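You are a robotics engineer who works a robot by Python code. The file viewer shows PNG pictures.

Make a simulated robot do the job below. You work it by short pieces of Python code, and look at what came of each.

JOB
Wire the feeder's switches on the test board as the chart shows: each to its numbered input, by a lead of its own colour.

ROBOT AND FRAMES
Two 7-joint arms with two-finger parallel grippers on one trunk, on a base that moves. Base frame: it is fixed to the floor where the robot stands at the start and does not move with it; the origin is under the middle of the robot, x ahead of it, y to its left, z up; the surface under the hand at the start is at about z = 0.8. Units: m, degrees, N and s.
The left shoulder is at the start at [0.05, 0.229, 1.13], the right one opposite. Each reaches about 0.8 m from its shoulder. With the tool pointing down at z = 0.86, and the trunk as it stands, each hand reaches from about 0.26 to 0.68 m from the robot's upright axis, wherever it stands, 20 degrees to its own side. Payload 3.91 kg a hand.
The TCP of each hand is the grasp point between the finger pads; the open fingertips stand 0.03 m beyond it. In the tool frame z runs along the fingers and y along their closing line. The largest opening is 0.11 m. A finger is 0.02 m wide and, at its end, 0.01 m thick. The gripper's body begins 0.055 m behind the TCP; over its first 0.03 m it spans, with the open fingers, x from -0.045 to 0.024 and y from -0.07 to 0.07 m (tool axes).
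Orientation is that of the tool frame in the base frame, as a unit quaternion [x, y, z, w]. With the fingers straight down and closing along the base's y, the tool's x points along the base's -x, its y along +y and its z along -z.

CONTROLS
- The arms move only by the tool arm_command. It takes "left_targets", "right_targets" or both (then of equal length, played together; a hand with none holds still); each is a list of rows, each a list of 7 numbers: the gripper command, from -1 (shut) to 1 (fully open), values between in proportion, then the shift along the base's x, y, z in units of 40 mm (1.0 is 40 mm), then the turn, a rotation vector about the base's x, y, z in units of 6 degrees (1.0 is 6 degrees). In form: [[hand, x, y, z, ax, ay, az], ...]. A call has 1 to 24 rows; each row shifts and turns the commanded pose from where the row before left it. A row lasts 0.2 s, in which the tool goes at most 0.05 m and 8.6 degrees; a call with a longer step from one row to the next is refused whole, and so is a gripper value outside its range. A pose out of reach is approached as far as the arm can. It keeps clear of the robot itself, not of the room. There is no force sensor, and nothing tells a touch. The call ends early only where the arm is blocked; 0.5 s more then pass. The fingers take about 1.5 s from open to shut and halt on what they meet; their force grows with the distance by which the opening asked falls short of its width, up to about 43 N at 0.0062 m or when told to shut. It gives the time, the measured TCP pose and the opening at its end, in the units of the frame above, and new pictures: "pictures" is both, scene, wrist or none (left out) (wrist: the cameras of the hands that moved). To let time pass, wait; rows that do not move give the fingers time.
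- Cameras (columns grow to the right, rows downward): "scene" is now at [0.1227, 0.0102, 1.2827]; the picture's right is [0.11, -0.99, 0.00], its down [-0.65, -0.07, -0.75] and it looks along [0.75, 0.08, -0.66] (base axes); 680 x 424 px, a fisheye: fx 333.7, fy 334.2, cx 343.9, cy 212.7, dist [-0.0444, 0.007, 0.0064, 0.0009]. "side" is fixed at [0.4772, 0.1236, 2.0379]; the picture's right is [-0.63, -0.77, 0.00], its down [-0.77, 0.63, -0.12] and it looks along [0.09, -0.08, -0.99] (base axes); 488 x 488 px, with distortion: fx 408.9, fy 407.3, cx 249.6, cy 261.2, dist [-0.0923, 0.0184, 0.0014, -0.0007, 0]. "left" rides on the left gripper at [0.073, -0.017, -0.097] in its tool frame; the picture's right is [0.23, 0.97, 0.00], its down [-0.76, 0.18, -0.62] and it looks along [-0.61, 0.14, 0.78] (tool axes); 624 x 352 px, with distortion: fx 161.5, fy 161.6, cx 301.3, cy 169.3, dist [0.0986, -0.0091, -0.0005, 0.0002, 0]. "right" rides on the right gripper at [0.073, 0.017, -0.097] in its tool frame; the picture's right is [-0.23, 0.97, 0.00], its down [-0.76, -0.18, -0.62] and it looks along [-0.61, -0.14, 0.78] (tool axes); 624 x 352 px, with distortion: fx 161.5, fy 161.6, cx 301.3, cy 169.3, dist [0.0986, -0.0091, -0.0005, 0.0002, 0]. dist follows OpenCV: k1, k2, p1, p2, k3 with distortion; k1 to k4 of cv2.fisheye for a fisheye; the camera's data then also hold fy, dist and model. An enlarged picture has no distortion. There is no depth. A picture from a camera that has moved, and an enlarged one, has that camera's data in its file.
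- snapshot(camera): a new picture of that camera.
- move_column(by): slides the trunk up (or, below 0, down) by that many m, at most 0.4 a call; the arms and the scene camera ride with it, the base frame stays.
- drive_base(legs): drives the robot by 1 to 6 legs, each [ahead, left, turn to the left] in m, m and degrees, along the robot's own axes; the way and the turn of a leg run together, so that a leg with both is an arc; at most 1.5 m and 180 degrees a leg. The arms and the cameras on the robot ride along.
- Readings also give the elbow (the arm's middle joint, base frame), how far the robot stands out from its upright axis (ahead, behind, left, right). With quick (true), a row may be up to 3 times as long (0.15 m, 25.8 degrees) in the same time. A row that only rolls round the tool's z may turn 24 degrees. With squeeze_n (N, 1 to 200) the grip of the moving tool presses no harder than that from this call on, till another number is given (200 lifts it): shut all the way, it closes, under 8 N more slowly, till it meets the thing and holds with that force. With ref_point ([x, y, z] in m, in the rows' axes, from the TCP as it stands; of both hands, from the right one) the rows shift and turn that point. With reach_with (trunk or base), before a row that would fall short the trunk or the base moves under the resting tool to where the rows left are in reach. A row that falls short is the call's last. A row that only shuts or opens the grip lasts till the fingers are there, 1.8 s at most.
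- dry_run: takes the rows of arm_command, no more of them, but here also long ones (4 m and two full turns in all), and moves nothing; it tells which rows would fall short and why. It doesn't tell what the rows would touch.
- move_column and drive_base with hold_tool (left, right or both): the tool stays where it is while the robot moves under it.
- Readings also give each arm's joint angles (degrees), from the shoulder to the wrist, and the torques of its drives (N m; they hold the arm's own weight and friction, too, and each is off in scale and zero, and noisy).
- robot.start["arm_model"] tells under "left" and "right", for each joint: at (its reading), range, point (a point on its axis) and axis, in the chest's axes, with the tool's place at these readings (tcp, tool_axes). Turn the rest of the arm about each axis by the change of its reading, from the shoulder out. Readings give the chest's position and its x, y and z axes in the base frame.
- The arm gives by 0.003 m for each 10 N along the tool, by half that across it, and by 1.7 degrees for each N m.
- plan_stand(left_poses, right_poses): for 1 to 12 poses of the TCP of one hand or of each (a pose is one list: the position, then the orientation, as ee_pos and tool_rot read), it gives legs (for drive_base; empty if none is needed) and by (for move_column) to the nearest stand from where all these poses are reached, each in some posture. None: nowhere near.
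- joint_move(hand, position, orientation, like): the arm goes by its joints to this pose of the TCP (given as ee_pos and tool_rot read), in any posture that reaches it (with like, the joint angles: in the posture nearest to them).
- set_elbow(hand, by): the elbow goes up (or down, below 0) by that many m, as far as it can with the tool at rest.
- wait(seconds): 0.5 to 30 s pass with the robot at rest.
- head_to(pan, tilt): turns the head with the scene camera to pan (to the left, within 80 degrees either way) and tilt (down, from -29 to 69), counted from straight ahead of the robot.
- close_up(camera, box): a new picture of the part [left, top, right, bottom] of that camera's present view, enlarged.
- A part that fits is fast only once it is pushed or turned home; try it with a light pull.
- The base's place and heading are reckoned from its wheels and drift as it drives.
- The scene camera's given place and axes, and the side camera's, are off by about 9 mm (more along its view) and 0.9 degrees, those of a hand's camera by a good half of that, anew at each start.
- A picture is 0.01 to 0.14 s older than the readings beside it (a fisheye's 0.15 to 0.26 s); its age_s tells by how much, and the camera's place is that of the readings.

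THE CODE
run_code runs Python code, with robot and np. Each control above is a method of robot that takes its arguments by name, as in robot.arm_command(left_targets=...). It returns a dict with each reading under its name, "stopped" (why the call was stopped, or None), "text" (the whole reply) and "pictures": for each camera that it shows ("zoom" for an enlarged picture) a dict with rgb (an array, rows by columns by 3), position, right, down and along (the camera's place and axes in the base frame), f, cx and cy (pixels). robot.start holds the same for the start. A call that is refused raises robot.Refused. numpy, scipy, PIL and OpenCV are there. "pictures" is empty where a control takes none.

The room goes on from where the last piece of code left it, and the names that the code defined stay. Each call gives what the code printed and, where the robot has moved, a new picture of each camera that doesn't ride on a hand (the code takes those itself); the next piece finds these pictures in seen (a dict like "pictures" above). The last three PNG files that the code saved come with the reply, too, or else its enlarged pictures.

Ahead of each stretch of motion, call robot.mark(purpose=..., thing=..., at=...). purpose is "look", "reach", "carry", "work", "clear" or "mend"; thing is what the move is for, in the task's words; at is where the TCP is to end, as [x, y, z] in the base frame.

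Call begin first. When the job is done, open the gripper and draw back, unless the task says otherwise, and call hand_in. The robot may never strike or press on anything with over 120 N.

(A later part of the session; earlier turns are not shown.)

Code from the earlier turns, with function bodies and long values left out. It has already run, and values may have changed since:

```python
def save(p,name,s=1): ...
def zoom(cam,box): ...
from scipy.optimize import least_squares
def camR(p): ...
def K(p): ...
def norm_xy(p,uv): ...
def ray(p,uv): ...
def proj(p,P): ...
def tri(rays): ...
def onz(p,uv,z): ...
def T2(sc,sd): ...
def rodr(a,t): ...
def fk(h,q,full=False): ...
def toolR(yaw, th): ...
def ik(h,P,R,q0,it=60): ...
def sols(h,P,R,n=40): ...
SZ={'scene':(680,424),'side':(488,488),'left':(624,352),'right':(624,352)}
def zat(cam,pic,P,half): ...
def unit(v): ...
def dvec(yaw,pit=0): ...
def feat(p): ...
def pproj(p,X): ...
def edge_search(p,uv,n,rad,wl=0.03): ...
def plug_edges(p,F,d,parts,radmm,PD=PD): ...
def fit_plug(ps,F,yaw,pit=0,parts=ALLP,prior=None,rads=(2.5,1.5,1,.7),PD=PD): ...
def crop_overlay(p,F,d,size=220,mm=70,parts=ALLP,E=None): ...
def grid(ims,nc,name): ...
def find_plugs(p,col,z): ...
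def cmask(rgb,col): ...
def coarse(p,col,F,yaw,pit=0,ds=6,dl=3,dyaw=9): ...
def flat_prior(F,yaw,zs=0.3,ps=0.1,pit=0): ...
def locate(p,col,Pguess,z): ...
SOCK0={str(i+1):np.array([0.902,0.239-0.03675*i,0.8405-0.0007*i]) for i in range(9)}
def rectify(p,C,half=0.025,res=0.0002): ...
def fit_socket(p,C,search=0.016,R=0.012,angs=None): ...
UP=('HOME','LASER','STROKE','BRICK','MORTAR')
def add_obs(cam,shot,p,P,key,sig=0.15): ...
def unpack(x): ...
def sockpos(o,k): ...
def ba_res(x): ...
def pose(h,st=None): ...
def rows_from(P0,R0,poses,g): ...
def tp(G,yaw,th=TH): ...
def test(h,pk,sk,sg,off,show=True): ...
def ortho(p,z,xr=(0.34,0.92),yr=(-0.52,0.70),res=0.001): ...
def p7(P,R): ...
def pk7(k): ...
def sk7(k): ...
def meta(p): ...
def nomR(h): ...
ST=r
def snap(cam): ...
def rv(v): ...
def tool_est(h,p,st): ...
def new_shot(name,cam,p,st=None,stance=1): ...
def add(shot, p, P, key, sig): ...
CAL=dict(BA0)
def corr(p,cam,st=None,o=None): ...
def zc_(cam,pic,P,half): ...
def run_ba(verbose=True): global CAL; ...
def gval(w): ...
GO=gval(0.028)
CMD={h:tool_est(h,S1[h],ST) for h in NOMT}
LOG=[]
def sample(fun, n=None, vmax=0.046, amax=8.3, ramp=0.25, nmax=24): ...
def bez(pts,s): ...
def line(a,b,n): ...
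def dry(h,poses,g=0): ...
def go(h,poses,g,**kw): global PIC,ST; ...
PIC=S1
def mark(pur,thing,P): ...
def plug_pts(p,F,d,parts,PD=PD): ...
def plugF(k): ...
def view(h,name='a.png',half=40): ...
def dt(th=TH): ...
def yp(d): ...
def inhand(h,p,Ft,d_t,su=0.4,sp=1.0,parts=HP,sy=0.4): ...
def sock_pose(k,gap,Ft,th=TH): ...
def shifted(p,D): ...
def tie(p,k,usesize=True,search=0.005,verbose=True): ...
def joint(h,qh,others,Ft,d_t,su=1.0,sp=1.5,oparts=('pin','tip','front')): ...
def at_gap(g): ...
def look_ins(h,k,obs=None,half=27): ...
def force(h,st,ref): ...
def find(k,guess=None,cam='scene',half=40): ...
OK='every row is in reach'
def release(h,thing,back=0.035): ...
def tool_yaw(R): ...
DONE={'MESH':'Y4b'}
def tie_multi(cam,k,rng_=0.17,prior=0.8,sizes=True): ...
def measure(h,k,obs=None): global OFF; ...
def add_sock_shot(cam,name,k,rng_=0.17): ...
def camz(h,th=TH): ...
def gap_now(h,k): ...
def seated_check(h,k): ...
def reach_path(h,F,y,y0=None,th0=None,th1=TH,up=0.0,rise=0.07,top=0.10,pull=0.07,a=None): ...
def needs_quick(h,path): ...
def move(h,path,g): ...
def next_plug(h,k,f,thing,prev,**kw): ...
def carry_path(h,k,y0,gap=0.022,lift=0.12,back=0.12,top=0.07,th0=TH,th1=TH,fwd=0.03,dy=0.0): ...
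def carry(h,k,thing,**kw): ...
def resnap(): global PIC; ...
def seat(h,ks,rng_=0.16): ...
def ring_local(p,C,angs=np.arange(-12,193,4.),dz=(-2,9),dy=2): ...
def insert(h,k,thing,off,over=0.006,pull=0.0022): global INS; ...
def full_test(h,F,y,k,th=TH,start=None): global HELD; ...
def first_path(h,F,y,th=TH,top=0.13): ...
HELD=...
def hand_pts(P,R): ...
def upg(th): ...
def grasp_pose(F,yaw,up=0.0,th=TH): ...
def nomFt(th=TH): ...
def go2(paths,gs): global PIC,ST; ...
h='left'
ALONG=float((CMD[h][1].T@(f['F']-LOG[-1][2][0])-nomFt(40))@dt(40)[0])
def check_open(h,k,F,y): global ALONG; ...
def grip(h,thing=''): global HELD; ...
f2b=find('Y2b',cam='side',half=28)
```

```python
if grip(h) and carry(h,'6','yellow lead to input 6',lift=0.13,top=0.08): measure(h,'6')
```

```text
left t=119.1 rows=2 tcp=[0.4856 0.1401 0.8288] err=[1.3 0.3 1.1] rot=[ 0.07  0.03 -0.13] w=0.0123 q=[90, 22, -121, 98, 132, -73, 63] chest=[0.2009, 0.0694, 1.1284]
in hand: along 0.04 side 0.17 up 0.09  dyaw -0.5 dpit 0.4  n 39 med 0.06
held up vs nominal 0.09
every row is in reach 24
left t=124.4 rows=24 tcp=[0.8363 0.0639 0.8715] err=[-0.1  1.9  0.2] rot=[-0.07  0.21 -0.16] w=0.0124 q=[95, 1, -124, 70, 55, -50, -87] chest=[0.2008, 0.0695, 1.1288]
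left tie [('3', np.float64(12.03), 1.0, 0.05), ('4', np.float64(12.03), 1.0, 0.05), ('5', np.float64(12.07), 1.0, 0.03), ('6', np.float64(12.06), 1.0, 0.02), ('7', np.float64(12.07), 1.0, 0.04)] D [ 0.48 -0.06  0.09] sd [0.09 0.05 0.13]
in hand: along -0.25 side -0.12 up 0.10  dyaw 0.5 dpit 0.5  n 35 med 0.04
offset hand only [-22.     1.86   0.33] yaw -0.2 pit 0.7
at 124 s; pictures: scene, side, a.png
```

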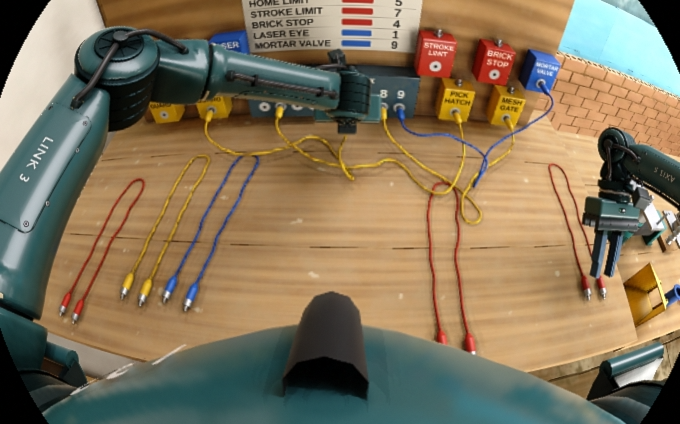

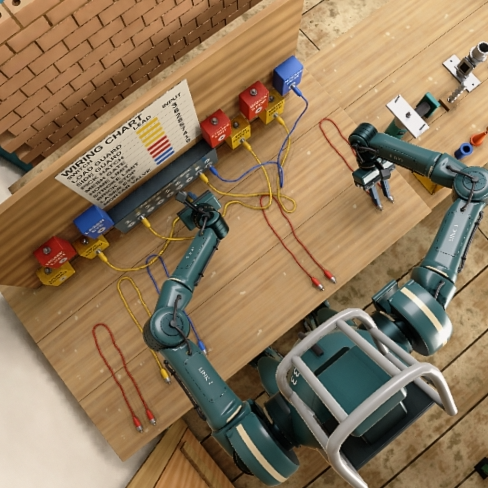

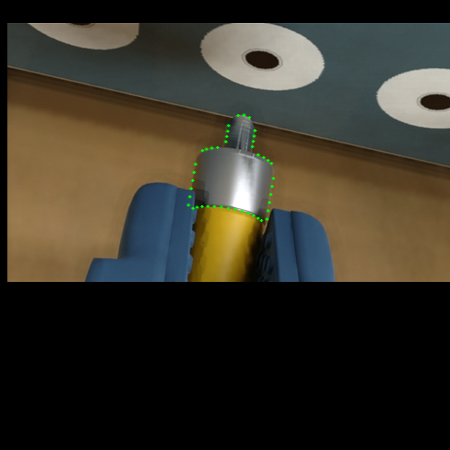

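```python
ok=insert(h,'6','plug the yellow lead into input 6',OFF)
def depths(cam,ks,name='b.png',half=24):
    pc=corr(PIC[cam],cam);ims=[]
    for kk in ks:
        Cc=sockpos(CAL,kk);p=zc_(cam,pc,Cc-[.008,0,0],half);fs_=ring_local(p,Cc,dz=(-6,6),dy=3);o=np.array(p['position']);v=unit(fs_['P']-o)
        q=shifted(p,Cc-(o+v*((Cc-o)@v)))
        f=fit_plug([q],Cc-[.0003,0,0],0,0,parts=('collar','ring'),prior=lambda x:np.r_[(x[0]-Cc[0]*1000)/3,(x[1]-Cc[1]*1000)/.2,(x[2]-Cc[2]*1000)/.05,x[3]/.3,x[4]/.2],rads=(1.5,1,.7,.5))
        print(kk,np.round((f['F']-Cc)*1000,2),'n',f['n'],'ring',round(fs_['R']*1000,2),round(fs_['inl'],2))
        ims.append(np.clip(crop_overlay(q,f['F']+.008*f['d'],f['d'],380,45,('tip',))*1.4,0,255).astype(np.uint8))
    grid(ims,min(4,len(ims)),name)
depths(h,['2','6','8','9'])
```

```text
left t=125.9 rows=6 tcp=[0.8591 0.0616 0.8718] err=[-5.3  1.4  0.9] rot=[ 0.04  0.77 -0.01] w=0.0124 q=[93, -1, -122, 60, 59, -48, -94] chest=[0.2002, 0.0701, 1.1284]
force [12.5 -3.  -1.1]
gap -0.03 side 0.31 slip -0.02 ring R 12.05 inl 1.00 n 17
left t=126.6 rows=2 tcp=[0.8588 0.0613 0.8706] err=[ 2.6  1.1 -0.4] rot=[-0.11  0.05 -0.12] w=0.0124 q=[93, -1, -122, 62, 57, -48, -92] chest=[0.2029, 0.0693, 1.1281]
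force [-4.8  1.1  1.1]
gap 0.02 side 0.28 slip -0.01 ring R 12.03 inl 1.00 n 17
HOLDS
2 [-0.13 -0.08  0.  ] n 19 ring 11.99 0.98
6 [-0.13 -0.22  0.  ] n 17 ring 12.03 1.0
8 [-0.61  0.1  -0.  ] n 20 ring 12.07 1.0
9 [-0.67 -0.05  0.  ] n 17 ring 12.12 0.96
at 127 s; pictures: scene, side, a.png, b.png
```

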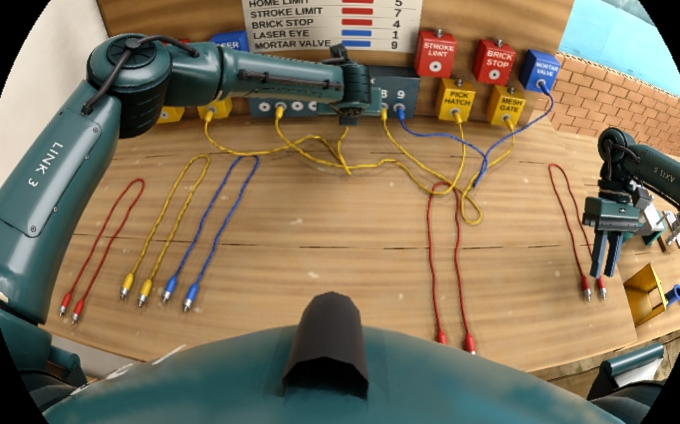

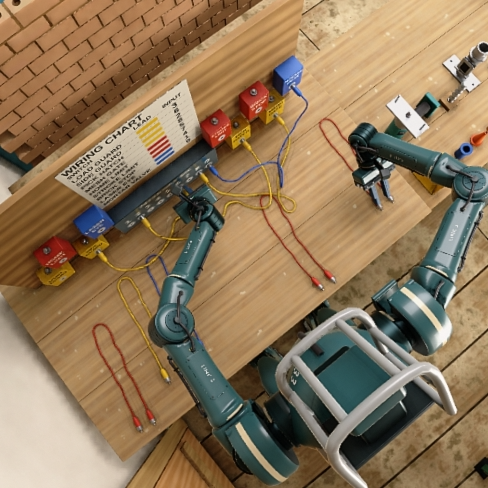

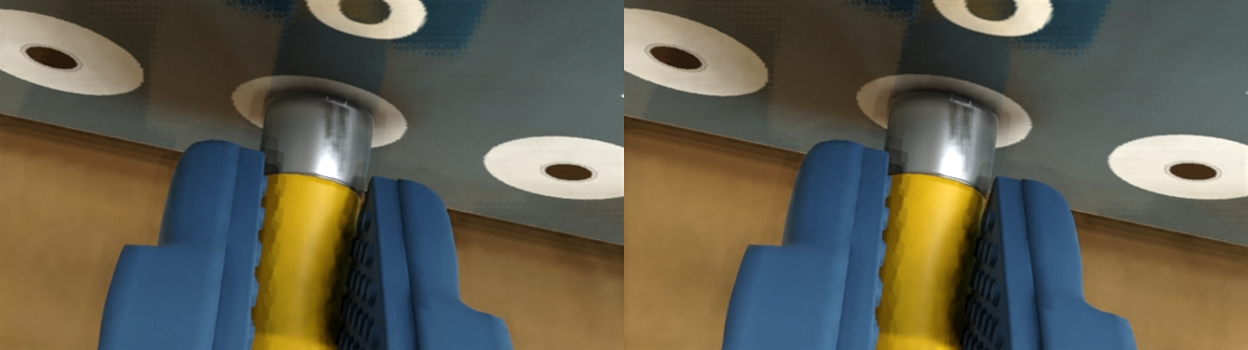

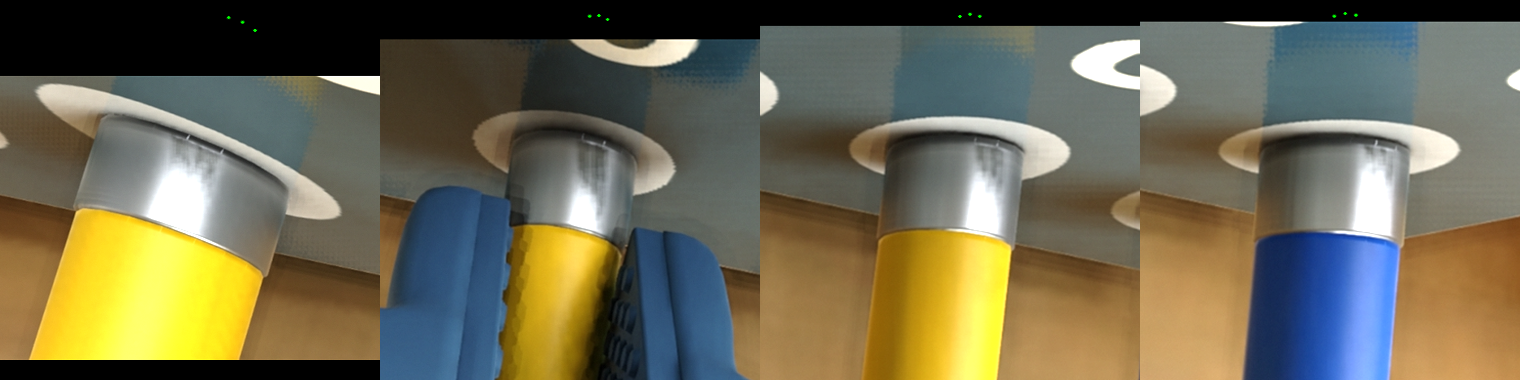

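```python
depths('side',['SIDE','2','8','9','PICK','MESH','MORTAR'],'a.png',half=12)
```

```text
SIDE [-0.43 -0.31 -0.  ] n 25 ring 12.15 1.0
2 [-0.21 -0.18 -0.  ] n 16 ring 12.03 1.0
8 [-0.65  0.01  0.  ] n 19 ring 12.04 1.0
9 [-0.8  -0.23  0.  ] n 18 ring 12.03 1.0
PICK [-0.46 -0.18  0.  ] n 24 ring 12.21 1.0
MESH [-0.54 -0.02  0.  ] n 24 ring 12.17 1.0
MORTAR [-0.61  0.1  -0.  ] n 24 ring 12.14 1.0
at 127 s; pictures: a.png
```

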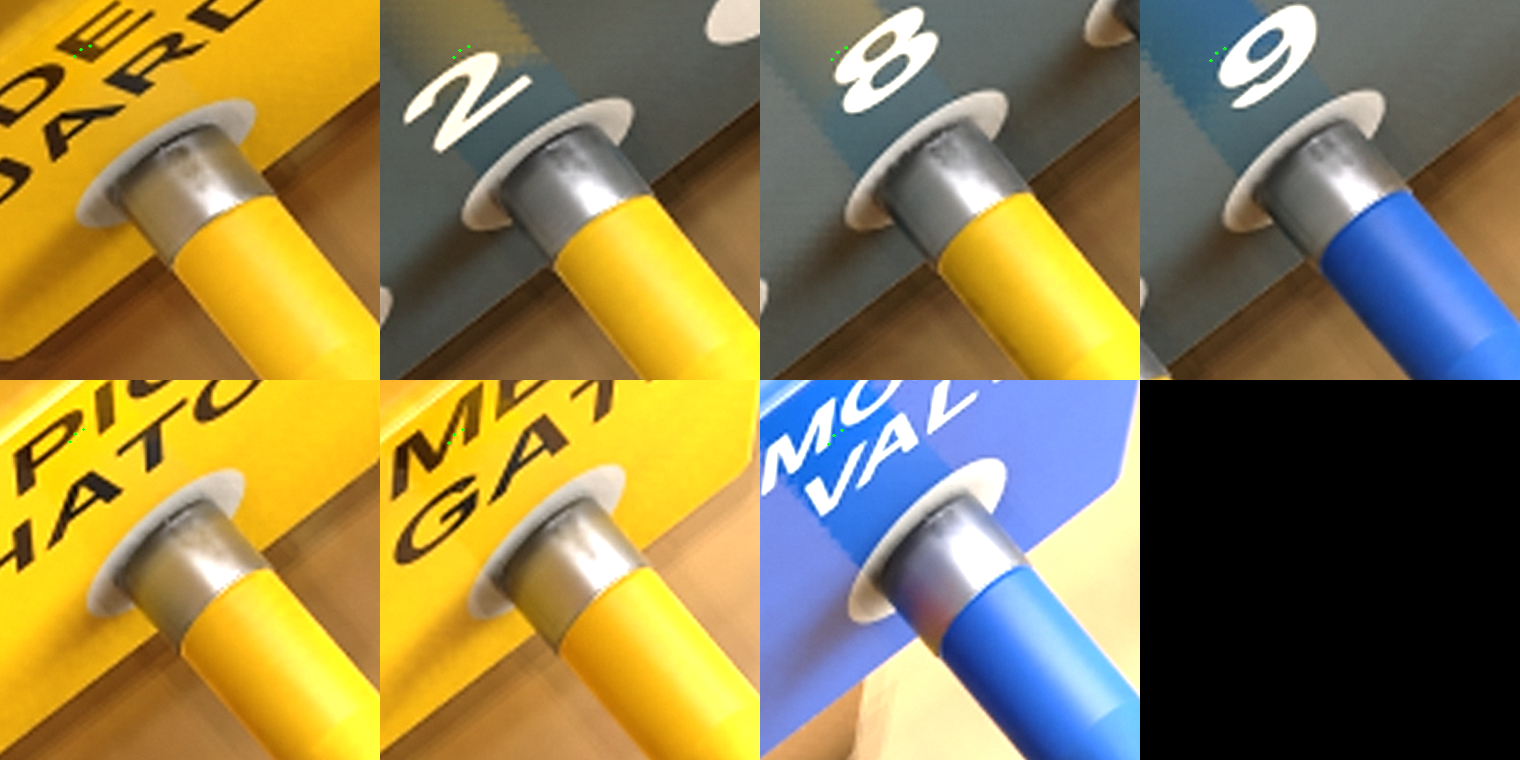

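```python
fb1=find('B1a',cam='scene');print(full_test(h,fb1['F'],fb1['yaw'],'1'))
f=next_plug(h,'B1a',fb1,'blue lead, plug for input 1','input 6 plug',rise=0.11,top=0.12,up=-0.0008)
CMD[h]=(CMD[h][0]+[0,0,0.0008],CMD[h][1])
```

```text
B1a scene [0.4757 0.3525 0.8059] 167.0 moved [-0. -0. -0.] n 53 0.04
('every row is in reach', 9, 23)
every row is in reach 24
left t=128.0 rows=4 tcp=[0.8311 0.0618 0.8954] err=[-0.4  1.5 -0.2] rot=[-0.1  -0.14 -0.14] w=0.0284 q=[98, 3, -122, 73, 56, -53, -87] chest=[0.2007, 0.0705, 1.1295]
left t=133.2 rows=24 tcp=[0.5106 0.3451 0.8285] err=[-0.4  0.8  0.9] rot=[ 0.15  0.2  -0.33] w=0.0284 q=[93, 44, -126, 99, 114, -92, 33] chest=[0.2017, 0.0709, 1.1324]
plug vs fingers: along 0.8 side -0.9 up 0.1 dyaw 0.2 n 42
at 133 s; pictures: scene, side, a.png
```

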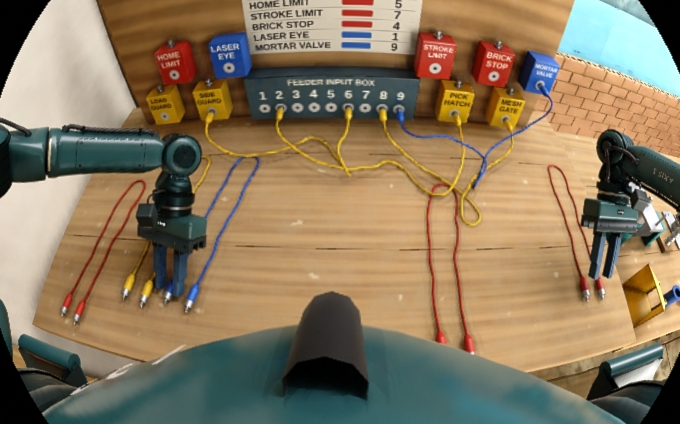

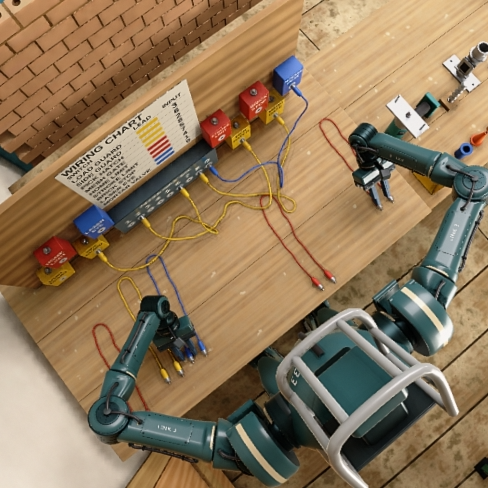

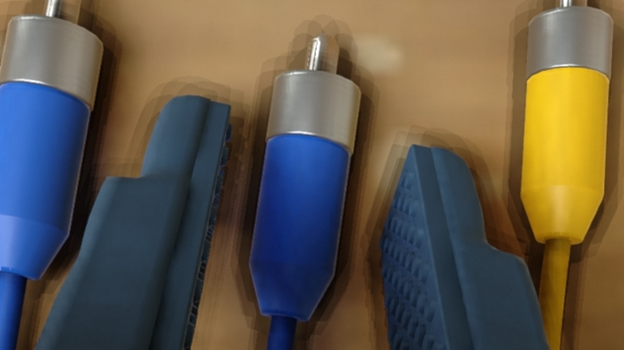

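```python
okg=grip(h);CMD[h]=(CMD[h][0]-[0,0,0.0008],CMD[h][1])
if okg and carry(h,'1','blue lead to input 1',lift=0.13,top=0.08): measure(h,'1')
```

```text
left t=134.1 rows=1 tcp=[0.511  0.3452 0.8285] err=[0.1 0.8 0. ] rot=[-0.07 -0.17 -0.28] w=0.0127 q=[93, 44, -126, 99, 114, -92, 33] chest=[0.2018, 0.0706, 1.1324]
in hand: along 0.57 side 0.08 up 0.18  dyaw -0.4 dpit 1.0  n 38 med 0.06
held up vs nominal 0.34
every row is in reach 24
left t=139.3 rows=24 tcp=[0.8367 0.2434 0.8718] err=[-0.4  1.4  0.8] rot=[ 0.01  0.2  -0.07] w=0.012 q=[96, 30, -123, 86, 45, -44, -93] chest=[0.2013, 0.0703, 1.1308]
left tie [('1', np.float64(12.06), 1.0, 0.06), ('3', np.float64(12.07), 1.0, 0.03), ('4', np.float64(12.06), 1.0, 0.03), ('5', np.float64(12.08), 1.0, 0.08)] D [ 0.44 -0.76 -0.69] sd [0.09 0.08 0.13]
in hand: along -0.17 side -0.33 up 0.08  dyaw 0.9 dpit 0.2  n 34 med 0.03
offset hand only [-22.21   1.02   0.09] yaw 0.3 pit 1.0
at 139 s; pictures: scene, side, a.png
```

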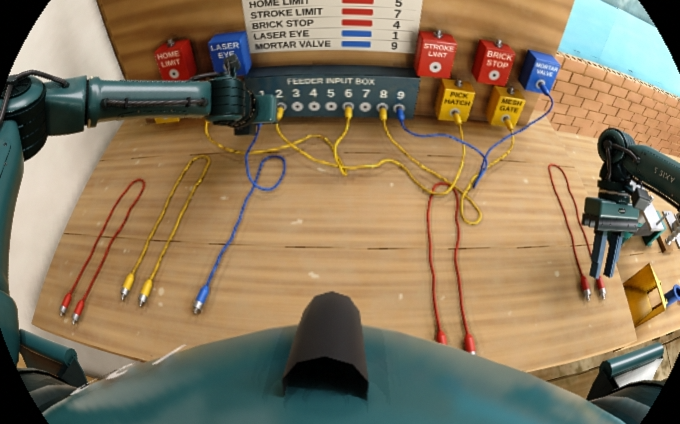

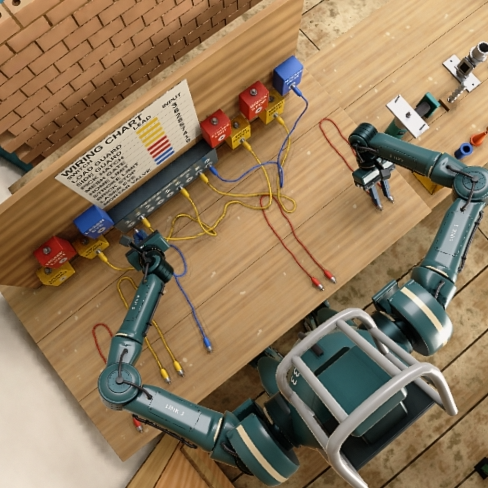

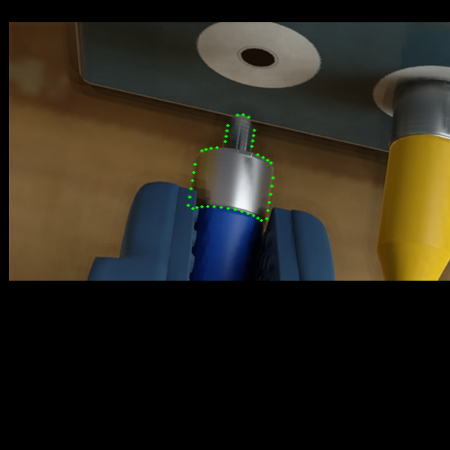

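```python
a=CMD[h];ax=dvec(CAL['byaw']);off=OFF.copy();INS=lambda g,a=a,off=off:(a[0]-off-g*ax,a[1]);ref=LOG[-1][3]
mark('work','plug the blue lead into input 1',INS(0)[0])
go(h,[INS(g) for g in(.017,.0125,.008,.003,.0005,-.001,-.0022,-.0034,-.0046,-.006)],-1);print('force',np.round(force(h,ST,ref),1))
g=gap_now(h,'1');depths(h,['1','2','6'],'a.png')
```

```text
left t=141.6 rows=10 tcp=[0.8595 0.2408 0.8716] err=[-5.8 -0.1  0.7] rot=[-0.04  0.66 -0.1 ] w=0.012 q=[96, 27, -123, 79, 50, -41, -98] chest=[0.2009, 0.0704, 1.1299]
force [15.9 -1.1 -3.6]
gap 0.08 side 0.19 slip -0.07 ring R 12.02 inl 1.00 n 18
1 [-0.16 -0.19  0.  ] n 19 ring 12.03 1.0
2 [-0.23 -0.06  0.  ] n 18 ring 12.05 1.0
6 [-0.16 -0.17  0.02] n 19 ring 12.15 0.94
at 142 s; pictures: scene, side, a.png
```

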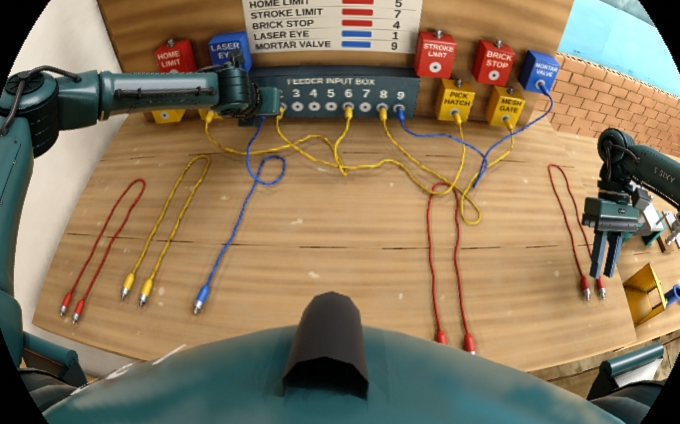

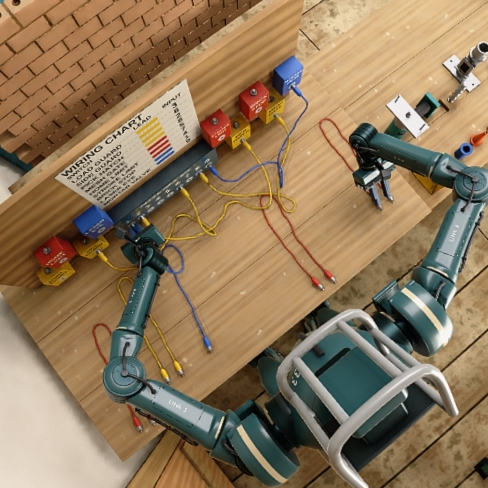

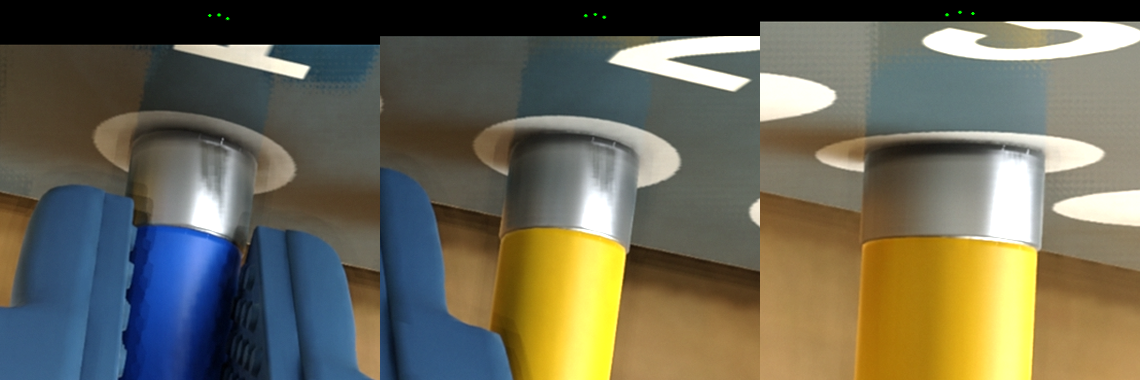

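```python
go(h,[INS(-.001),INS(.0022)],-1);print('force',np.round(force(h,ST,ref),1));g2=gap_now(h,'1')
if g2[0]<0.4: DONE['1']=1
fb2=find('B1b',guess=[0.46,0.295],cam='scene');print(full_test(h,fb2['F'],fb2['yaw'],'LASER'))
if g2[0]<0.4:
    f=next_plug(h,'B1b',fb2,'blue lead, plug for the laser eye','input 1 plug',rise=0.11,top=0.12,up=-0.0008)
    CMD[h]=(CMD[h][0]+[0,0,0.0008],CMD[h][1])
```

```text
left t=142.4 rows=2 tcp=[0.8597 0.2415 0.8716] err=[2.5 0.6 0.7] rot=[-0.23  0.04 -0.21] w=0.012 q=[95, 28, -123, 80, 48, -41, -97] chest=[0.2025, 0.0705, 1.1292]
force [-6.9  2.9  3.2]
gap 0.14 side 0.18 slip -0.07 ring R 12.00 inl 1.00 n 18
B1b scene [0.4653 0.2917 0.806 ] 165.1 moved [ 5. -3. -0.] n 52 0.05
('every row is in reach', 9, 23)
every row is in reach 24
left t=143.9 rows=4 tcp=[0.8319 0.2423 0.8972] err=[-0.5  1.3  1.6] rot=[-0.17 -0.05 -0.24] w=0.0282 q=[99, 32, -122, 90, 47, -46, -95] chest=[0.201, 0.0709, 1.1297]
left t=149.0 rows=24 tcp=[0.4982 0.2844 0.8282] err=[-2.   2.   0.5] rot=[-0.08  0.05  0.  ] w=0.0281 q=[93, 36, -126, 102, 118, -88, 40] chest=[0.2009, 0.071, 1.1292]
plug vs fingers: along -1.2 side -1.5 up 0.6 dyaw -0.6 n 42
at 149 s; pictures: scene, side, a.png
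```

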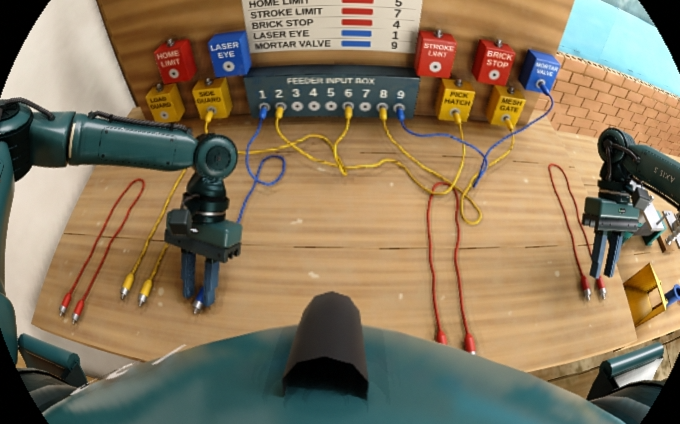

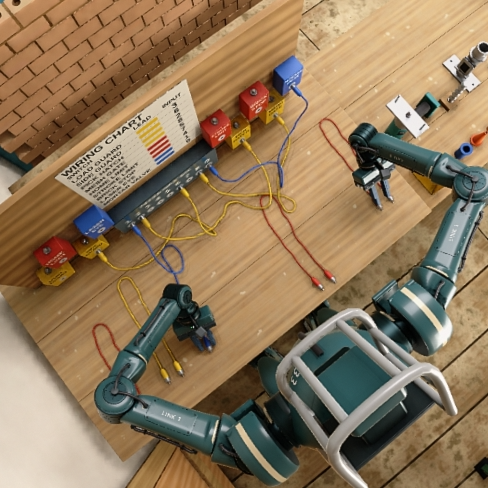

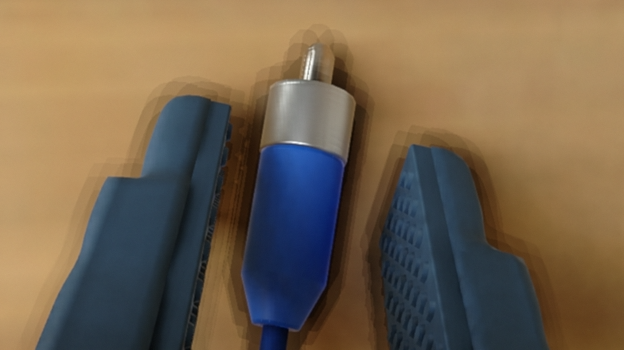

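```python
okg=grip(h);CMD[h]=(CMD[h][0]+[-0.0005,0.001,-0.0008],CMD[h][1])
if okg and carry(h,'LASER','blue lead to the laser eye',lift=0.13,top=0.01): measure(h,'LASER')
```

```text
left t=149.8 rows=1 tcp=[0.4999 0.2833 0.8276] err=[-0.3  0.9 -0.9] rot=[0.01 0.08 0.02] w=0.0131 q=[93, 36, -126, 102, 119, -88, 40] chest=[0.201, 0.0708, 1.1292]
in hand: along 1.22 side 0.45 up -0.03  dyaw -0.2 dpit 1.0  n 38 med 0.08
held up vs nominal 0.42
every row is in reach 24
left t=155.2 rows=24 tcp=[0.8395 0.3047 0.9815] err=[0.9 1.3 0.6] rot=[ 0.06  0.01 -0.24] w=0.0131 q=[112, 40, -124, 91, 63, -44, -112] chest=[0.2004, 0.0696, 1.1292]
left tie [('HOME', np.float64(12.09), 1.0, 0.08), ('LASER', np.float64(12.14), 1.0, 0.03)] D [ 0.5   0.11 -0.57] sd [0.11 0.07 0.17]
in hand: along -0.08 side -0.40 up 0.14  dyaw 0.1 dpit 1.2  n 40 med 0.05
offset hand only [-20.65   1.69   0.36] yaw -0.4 pit 2.3
at 155 s; pictures: scene, side, a.png
```

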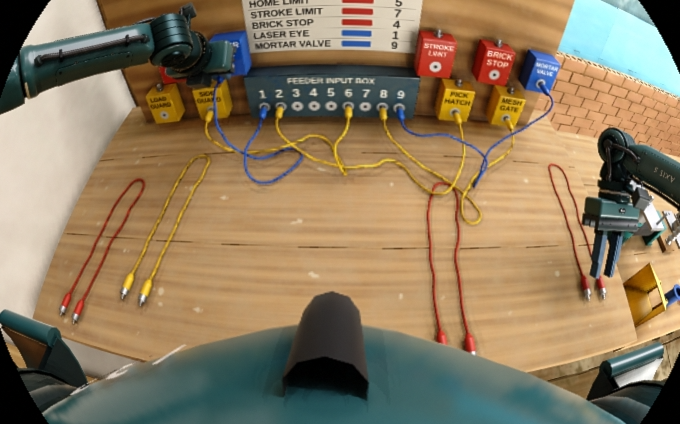

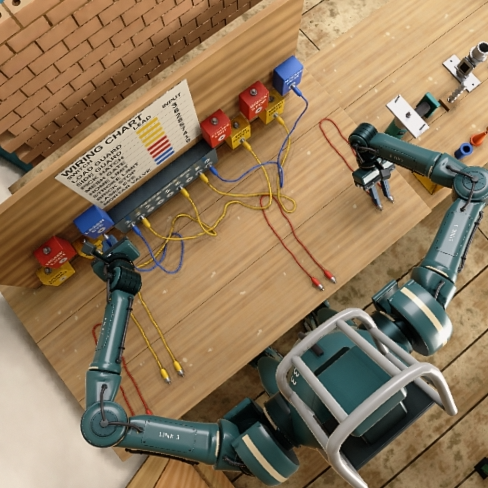

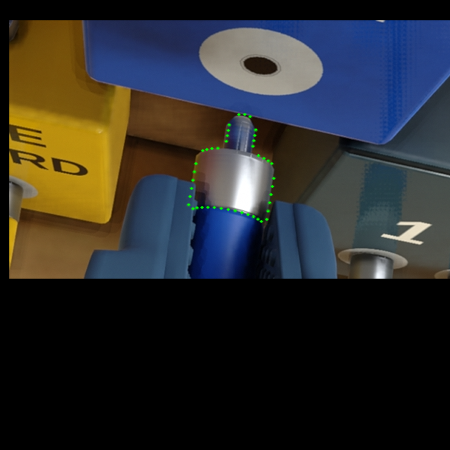

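```python
ok=insert(h,'LASER','plug the blue lead into the laser eye',OFF-[0,0,0.0001],over=0.007)
fya=find('Y1a',cam='scene');fyb=find('Y1b',cam='scene')
print(full_test(h,fya['F'],fya['yaw'],'LOAD'));print(full_test(h,fyb['F'],fyb['yaw'],'LOAD'))
```

```text
left t=156.7 rows=6 tcp=[0.8611 0.303  0.9804] err=[-5.1  1.4 -0.2] rot=[ 0.06  0.67 -0.14] w=0.0131 q=[110, 36, -123, 84, 68, -42, -117] chest=[0.1998, 0.0706, 1.1296]
force [17.3 -1.3 -2.7]
gap -0.21 side 0.16 slip -0.04 ring R 12.14 inl 1.00 n 21
left t=157.3 rows=2 tcp=[0.8606 0.3029 0.9807] err=[3.6 1.3 0.1] rot=[ 0.15 -0.42 -0.04] w=0.0131 q=[111, 37, -125, 86, 66, -42, -114] chest=[0.2029, 0.0705, 1.127]
force [-3.8 -0.9 -1.8]
gap -0.12 side 0.16 slip -0.04 ring R 12.11 inl 1.00 n 21
HOLDS
Y1a scene [0.471  0.4443 0.806 ] 170.0 moved [0. 0. 0.] n 51 0.16
Y1b scene [0.4644 0.4003 0.8059] 170.2 moved [ 0. -0. -0.] n 52 0.1
('every row is in reach', 9, 23)
('every row is in reach', 9, 23)
at 157 s; pictures: scene, side, a.png
```

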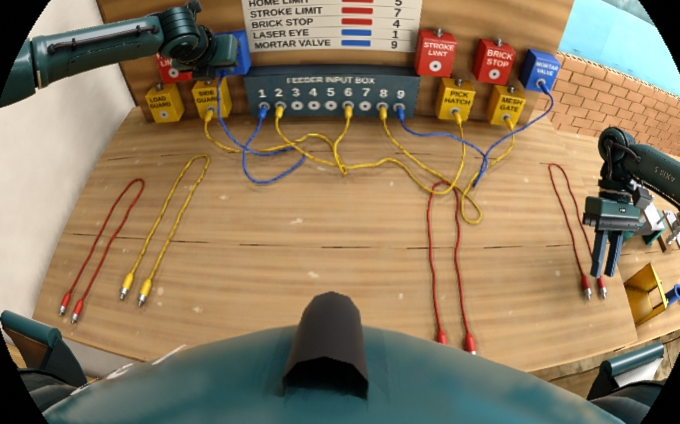

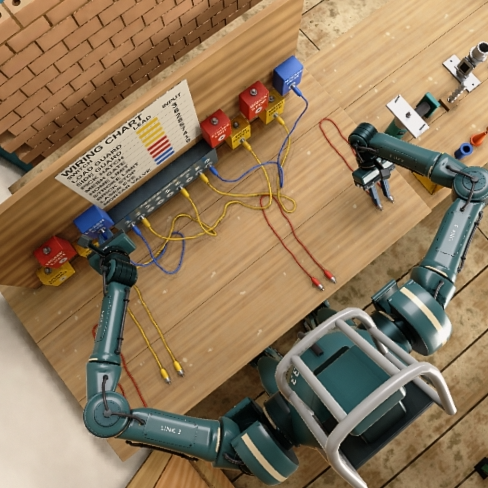

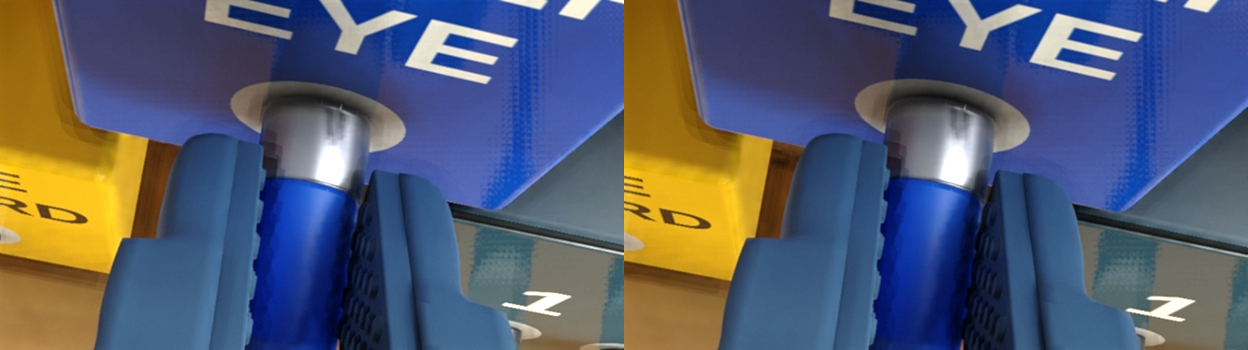

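```python
CMD[h]=(CMD[h][0]+[0.0003,0.0008,0],CMD[h][1])
f=next_plug(h,'Y1a',fya,'yellow lead, plug for the load guard','laser eye plug',rise=0.01,top=0.12,up=-0.0006)
CMD[h]=(CMD[h][0]+[0,0,0.0006],CMD[h][1]);print(ST['left_elbow'],ST['stands out'])
```

```text
every row is in reach 24
left t=158.7 rows=4 tcp=[0.8321 0.3011 1.0046] err=[-0.5 -1.5 -0.7] rot=[ 0.19  0.19 -0.08] w=0.0282 q=[116, 40, -125, 93, 66, -46, -113] chest=[0.2005, 0.0706, 1.1289]
left t=163.9 rows=24 tcp=[0.5068 0.4375 0.8287] err=[ 0.1 -0.5  0.8] rot=[ 0.05  0.22 -0.08] w=0.0282 q=[94, 57, -128, 96, 108, -97, 23] chest=[0.2002, 0.0698, 1.1283]
plug vs fingers: along 1.9 side -0.3 up -0.0 dyaw 0.2 n 42
[0.4331, 0.5501, 1.1311] [0.497, 0.295, 0.552, 0.575]
at 164 s; pictures: scene, side, a.png
```

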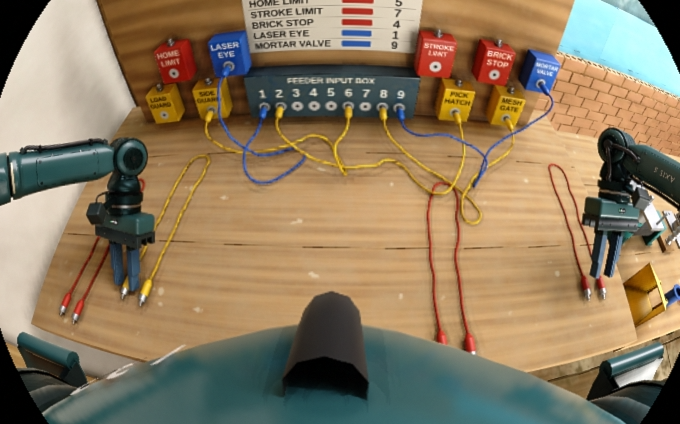

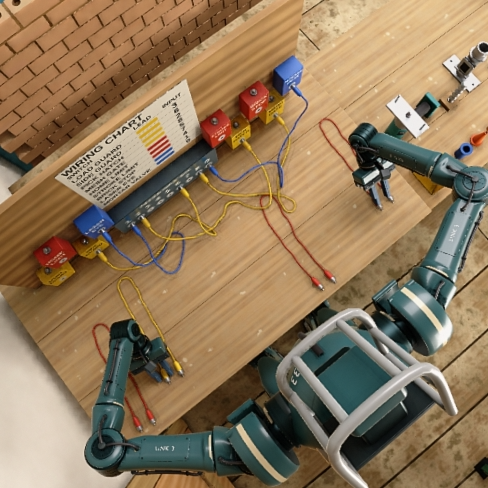

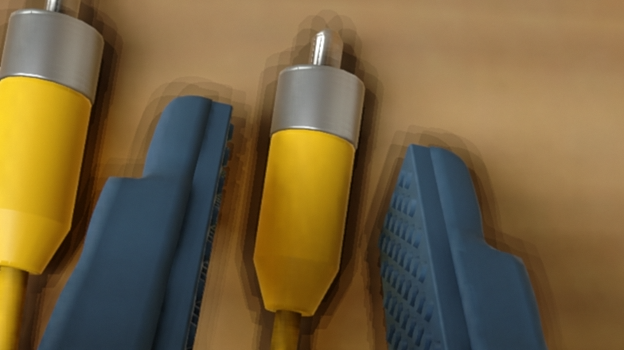

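```python
def carry(h,k,thing,**kw):
    path=carry_path(h,k,HELD['yaw'],th0=HELD['th'],th1=HELD['th'],**kw);t=dry(h,path);t2=dry(h,path[1:]+[sock_pose(k,-.008,HELD['Ft'],HELD['th'])]);print(t,'/',t2,len(path))
    if t!=OK or t2!=OK or len(path)>24: return False
    mark('carry',thing,sock_pose(k,0,HELD['Ft'],HELD['th'])[0]);r=move(h,path,-1);return not r['stopped']
okg=grip(h);CMD[h]=(CMD[h][0]+[0,0,-0.0006],CMD[h][1])
if okg and carry(h,'LOAD','yellow lead to the load guard',lift=0.13,top=0.08): measure(h,'LOAD')
```

```text
left t=164.7 rows=1 tcp=[0.5072 0.4358 0.8277] err=[ 0.5 -2.2 -0.8] rot=[-0.15 -0.29 -0.03] w=0.0125 q=[94, 57, -128, 96, 108, -97, 23] chest=[0.2002, 0.0696, 1.1282]
in hand: along 0.31 side 0.85 up 0.30  dyaw -2.0 dpit 2.4  n 42 med 0.09
held up vs nominal 0.70
every row is in reach / every row is in reach 24
left t=170.0 rows=24 tcp=[0.8374 0.4977 0.8707] err=[ 0.7 -1.2  0.1] rot=[0.01 0.21 0.1 ] w=0.0128 q=[95, 56, -124, 74, 73, -21, -142] chest=[0.2008, 0.07, 1.1329]
left tie [('LOAD', np.float64(11.99), 1.0, 0.01)] D [-0.11  0.55 -1.31] sd [0.27 0.09 0.46]
in hand: along 0.33 side -0.80 up -0.10  dyaw 1.7 dpit -0.6  n 38 med 0.04
offset hand only [-21.16   0.24  -1.32] yaw -0.3 pit 1.6
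at 170 s; pictures: scene, side, a.png
```

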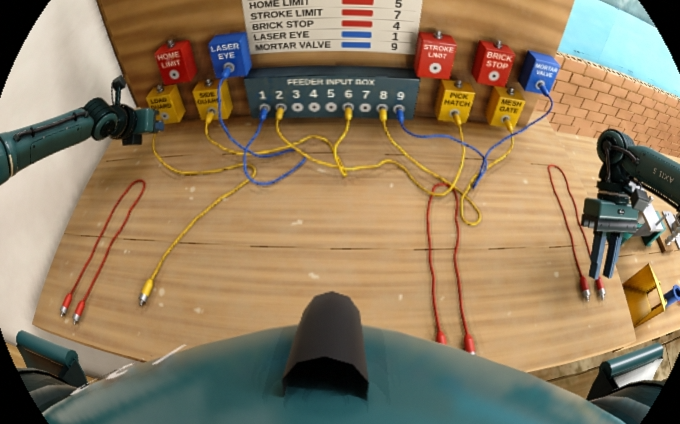

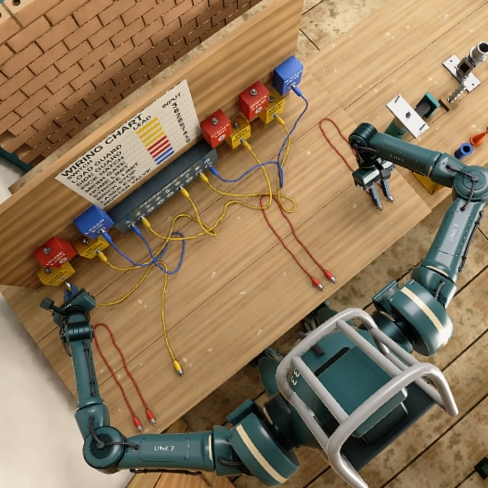

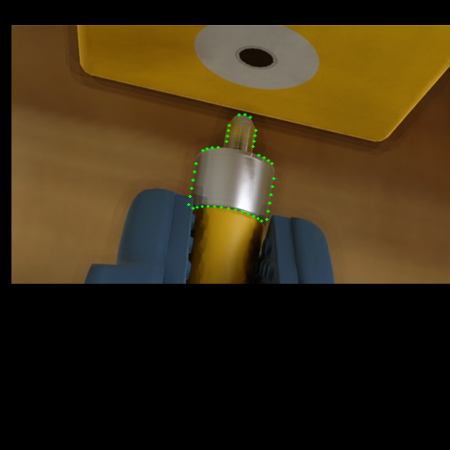

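```python
def tie_multi(cam,k,rng_=0.17,prior=0.8,sizes=True):
    pc=corr(PIC[cam],cam);C=sockpos(CAL,k);o=np.array(pc['position']);W,H=SZ[cam];obs=[]
    for j in SOCK0:
        Cj=sockpos(CAL,j)
        if np.linalg.norm(Cj-C)>rng_ or (j in UP)!=(k in UP): continue
        if unit(Cj-o)@pc['_R'][:,2]<0.55: continue
        u,v=proj(pc,Cj)[0]
        if not(12<u<W-12 and 12<v<H-12): continue
        p=zc_(cam,pc,Cj,24 if cam!='scene' else 28);f=ring_local(p,Cj,dz=(-6,6),dy=3) if j in DONE else fit_socket(p,Cj,0.005)
        if f['inl']>0.8 and abs(f['R']-.012)<.0005: obs.append((j,Cj,f))
    def res(D):
        r=[D/prior]
        for j,Cj,f in obs:
            v=unit(f['P']-o);X=Cj-(o+D/1000);r.append(np.cross(X,v)*1000/(0.05 if j==k else 0.2 if j in DONE else 0.12))
            if sizes and j not in DONE: r.append([(np.linalg.norm(X)-np.linalg.norm(f['P']-o)*(0.01202 if cam=='left' else 0.01197)/f['R'])*1000/0.9])
        return np.concatenate(r)
    s=least_squares(res,np.zeros(3));D=s.x/1000
    print(cam,'tie',[(j,round(float(f['R'])*1000,2),round(float(np.linalg.norm(np.cross(Cj-o-D,unit(f['P']-o))))*1000,2)) for j,Cj,f in obs],'D',np.round(s.x,2),'sd',np.round(np.sqrt(np.diag(np.linalg.inv(s.jac.T@s.jac))),2))
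    return pc,D,obs
HELD['dt']=dt(HELD['th'])[0]
measure(h,'LOAD',['scene'])
```

```text
left tie [('SIDE', 12.19, 0.06), ('LOAD', 11.99, 0.0)] D [-0.33  0.59 -0.93] sd [0.15 0.06 0.25]
in hand: along -0.20 side -0.31 up 0.19  dyaw 1.2 dpit 1.1  n 36 med 0.06
offset hand only [-21.58   0.72  -0.82] yaw 1.2 pit 0.9
scene tie [('LOAD', 12.01, 0.0)] D [0.   0.01 0.02] sd [0.56 0.41 0.4 ]
joint: along -0.13 side -0.31 up -0.07  yaw 0.8 pit 0.7  n 52 med 0.13
offset joint scene [-21.52   0.68  -1.08]
at 170 s; pictures: a.png
```

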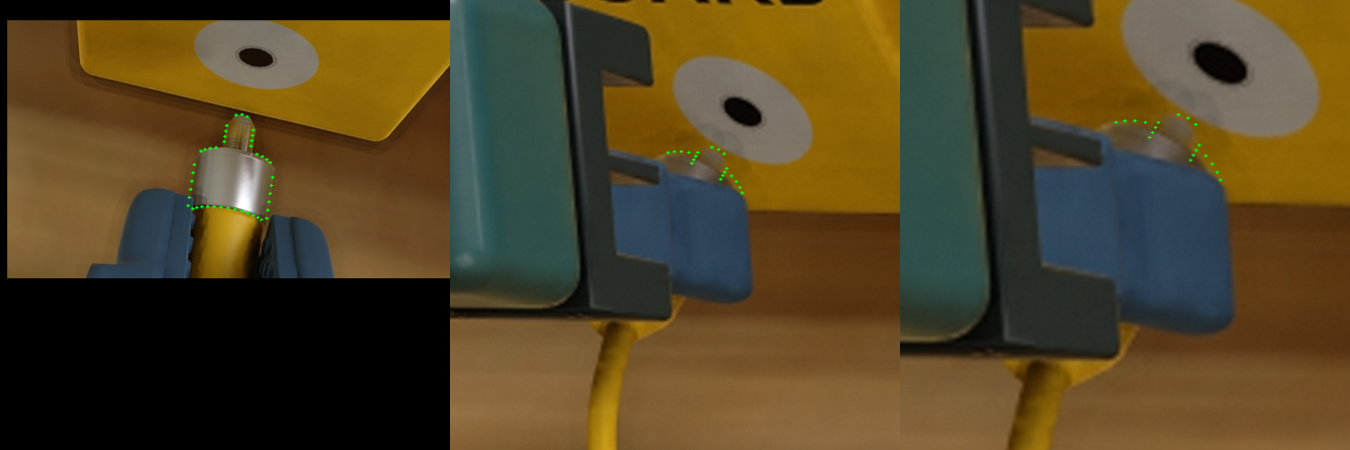

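```python
ok=insert(h,'LOAD','plug the yellow lead into the load guard',np.array([-21.5,0.55,-1.0])/1000,over=0.007)
fyb=find('Y1b',cam='scene');print(full_test(h,fyb['F'],fyb['yaw'],'3'))
save(zc_('scene',corr(PIC['scene'],'scene'),np.array([.78,0.22,.8]),75),'b.png',1.2)
```

```text
left t=171.5 rows=6 tcp=[0.8581 0.4979 0.8713] err=[-7.1 -0.4 -0.3] rot=[-0.06  0.76 -0.14] w=0.0128 q=[93, 51, -122, 66, 84, -22, -153] chest=[0.2005, 0.0699, 1.1323]
force [17.6  3.1 -3.5]
gap -0.00 side -0.05 slip 0.04 ring R 12.10 inl 1.00 n 21
left t=172.2 rows=2 tcp=[0.8586 0.498  0.8709] err=[ 2.6 -0.3 -0.8] rot=[-0.1  -0.05  0.02] w=0.0128 q=[94, 52, -122, 68, 80, -21, -149] chest=[0.2013, 0.0716, 1.131]
force [-2.2  0.6  1. ]
gap 0.10 side -0.06 slip 0.04 ring R 12.08 inl 1.00 n 22
HOLDS
Y1b scene [0.4662 0.4009 0.806 ] 167.9 moved [ 2.  1. -0.] n 56 0.11
('every row is in reach', 9, 23)
at 172 s; pictures: scene, side, a.png, b.png
```

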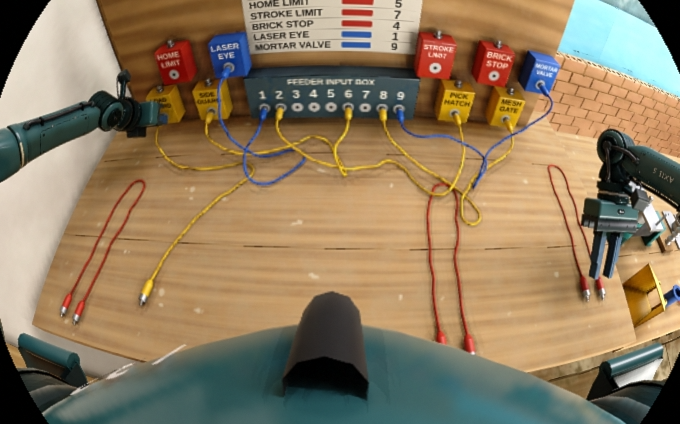

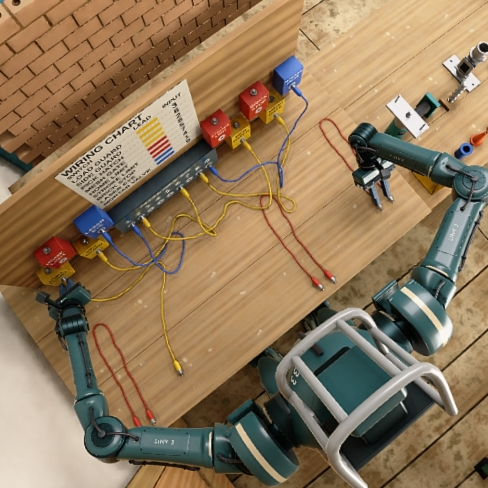

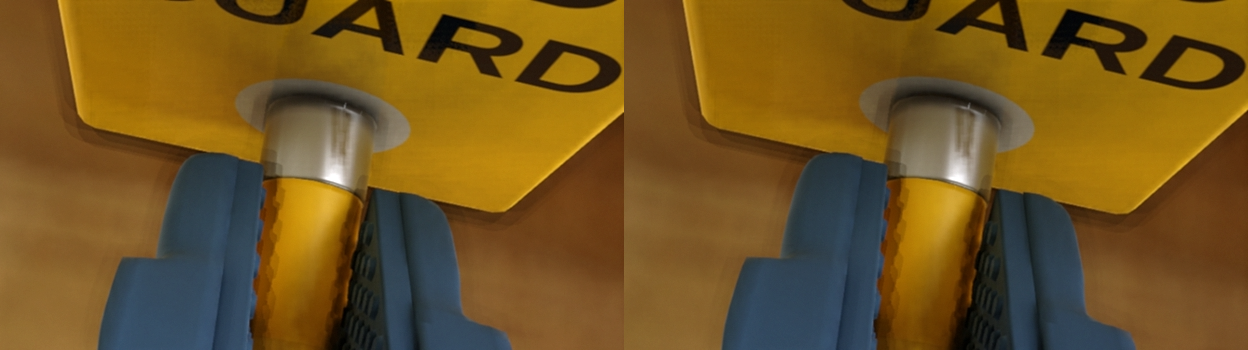

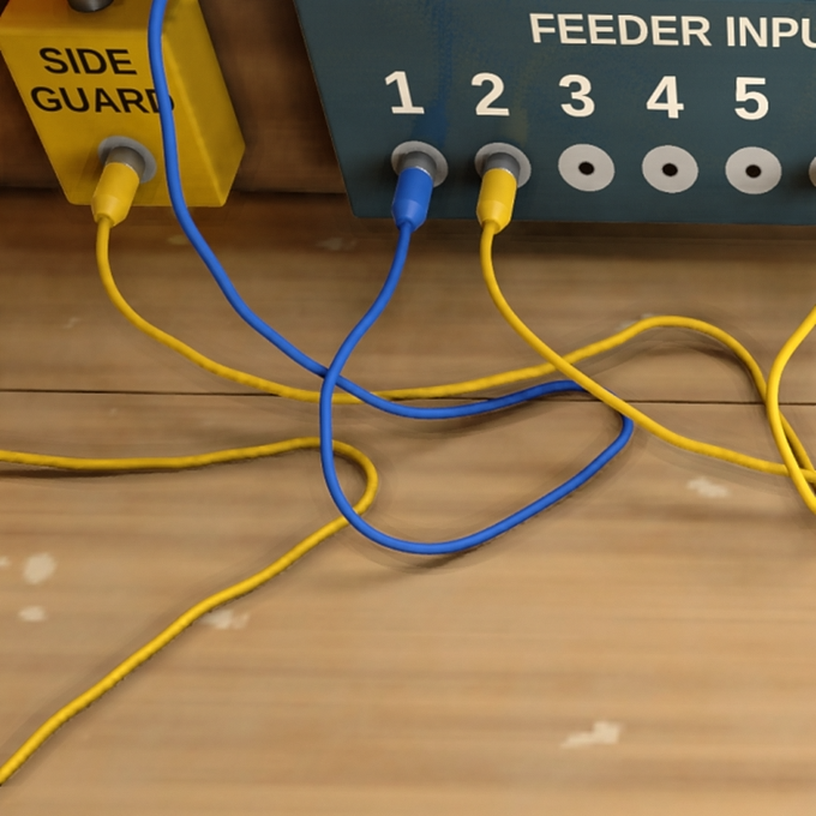

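```python
f=next_plug(h,'Y1b',fyb,'yellow lead, plug for input 3','load guard plug',rise=0.10,top=0.12,up=-0.0005)
CMD[h]=(CMD[h][0]+[0,0,0.0005],CMD[h][1])
```

```text
every row is in reach 24
left t=173.6 rows=4 tcp=[0.8317 0.4963 0.896 ] err=[ 0.4 -2.  -0.4] rot=[-0.06 -0.09  0.21] w=0.0279 q=[99, 58, -123, 78, 73, -25, -143] chest=[0.2016, 0.0704, 1.1317]
left t=178.7 rows=24 tcp=[0.5018 0.392  0.8286] err=[ 0.2 -1.3  0.6] rot=[ 0.03  0.12 -0.28] w=0.0279 q=[90, 54, -122, 100, 109, -97, 30] chest=[0.2012, 0.0702, 1.129]
plug vs fingers: along 2.3 side 0.8 up 0.2 dyaw 0.5 n 42
at 179 s; pictures: scene, side, a.png
```

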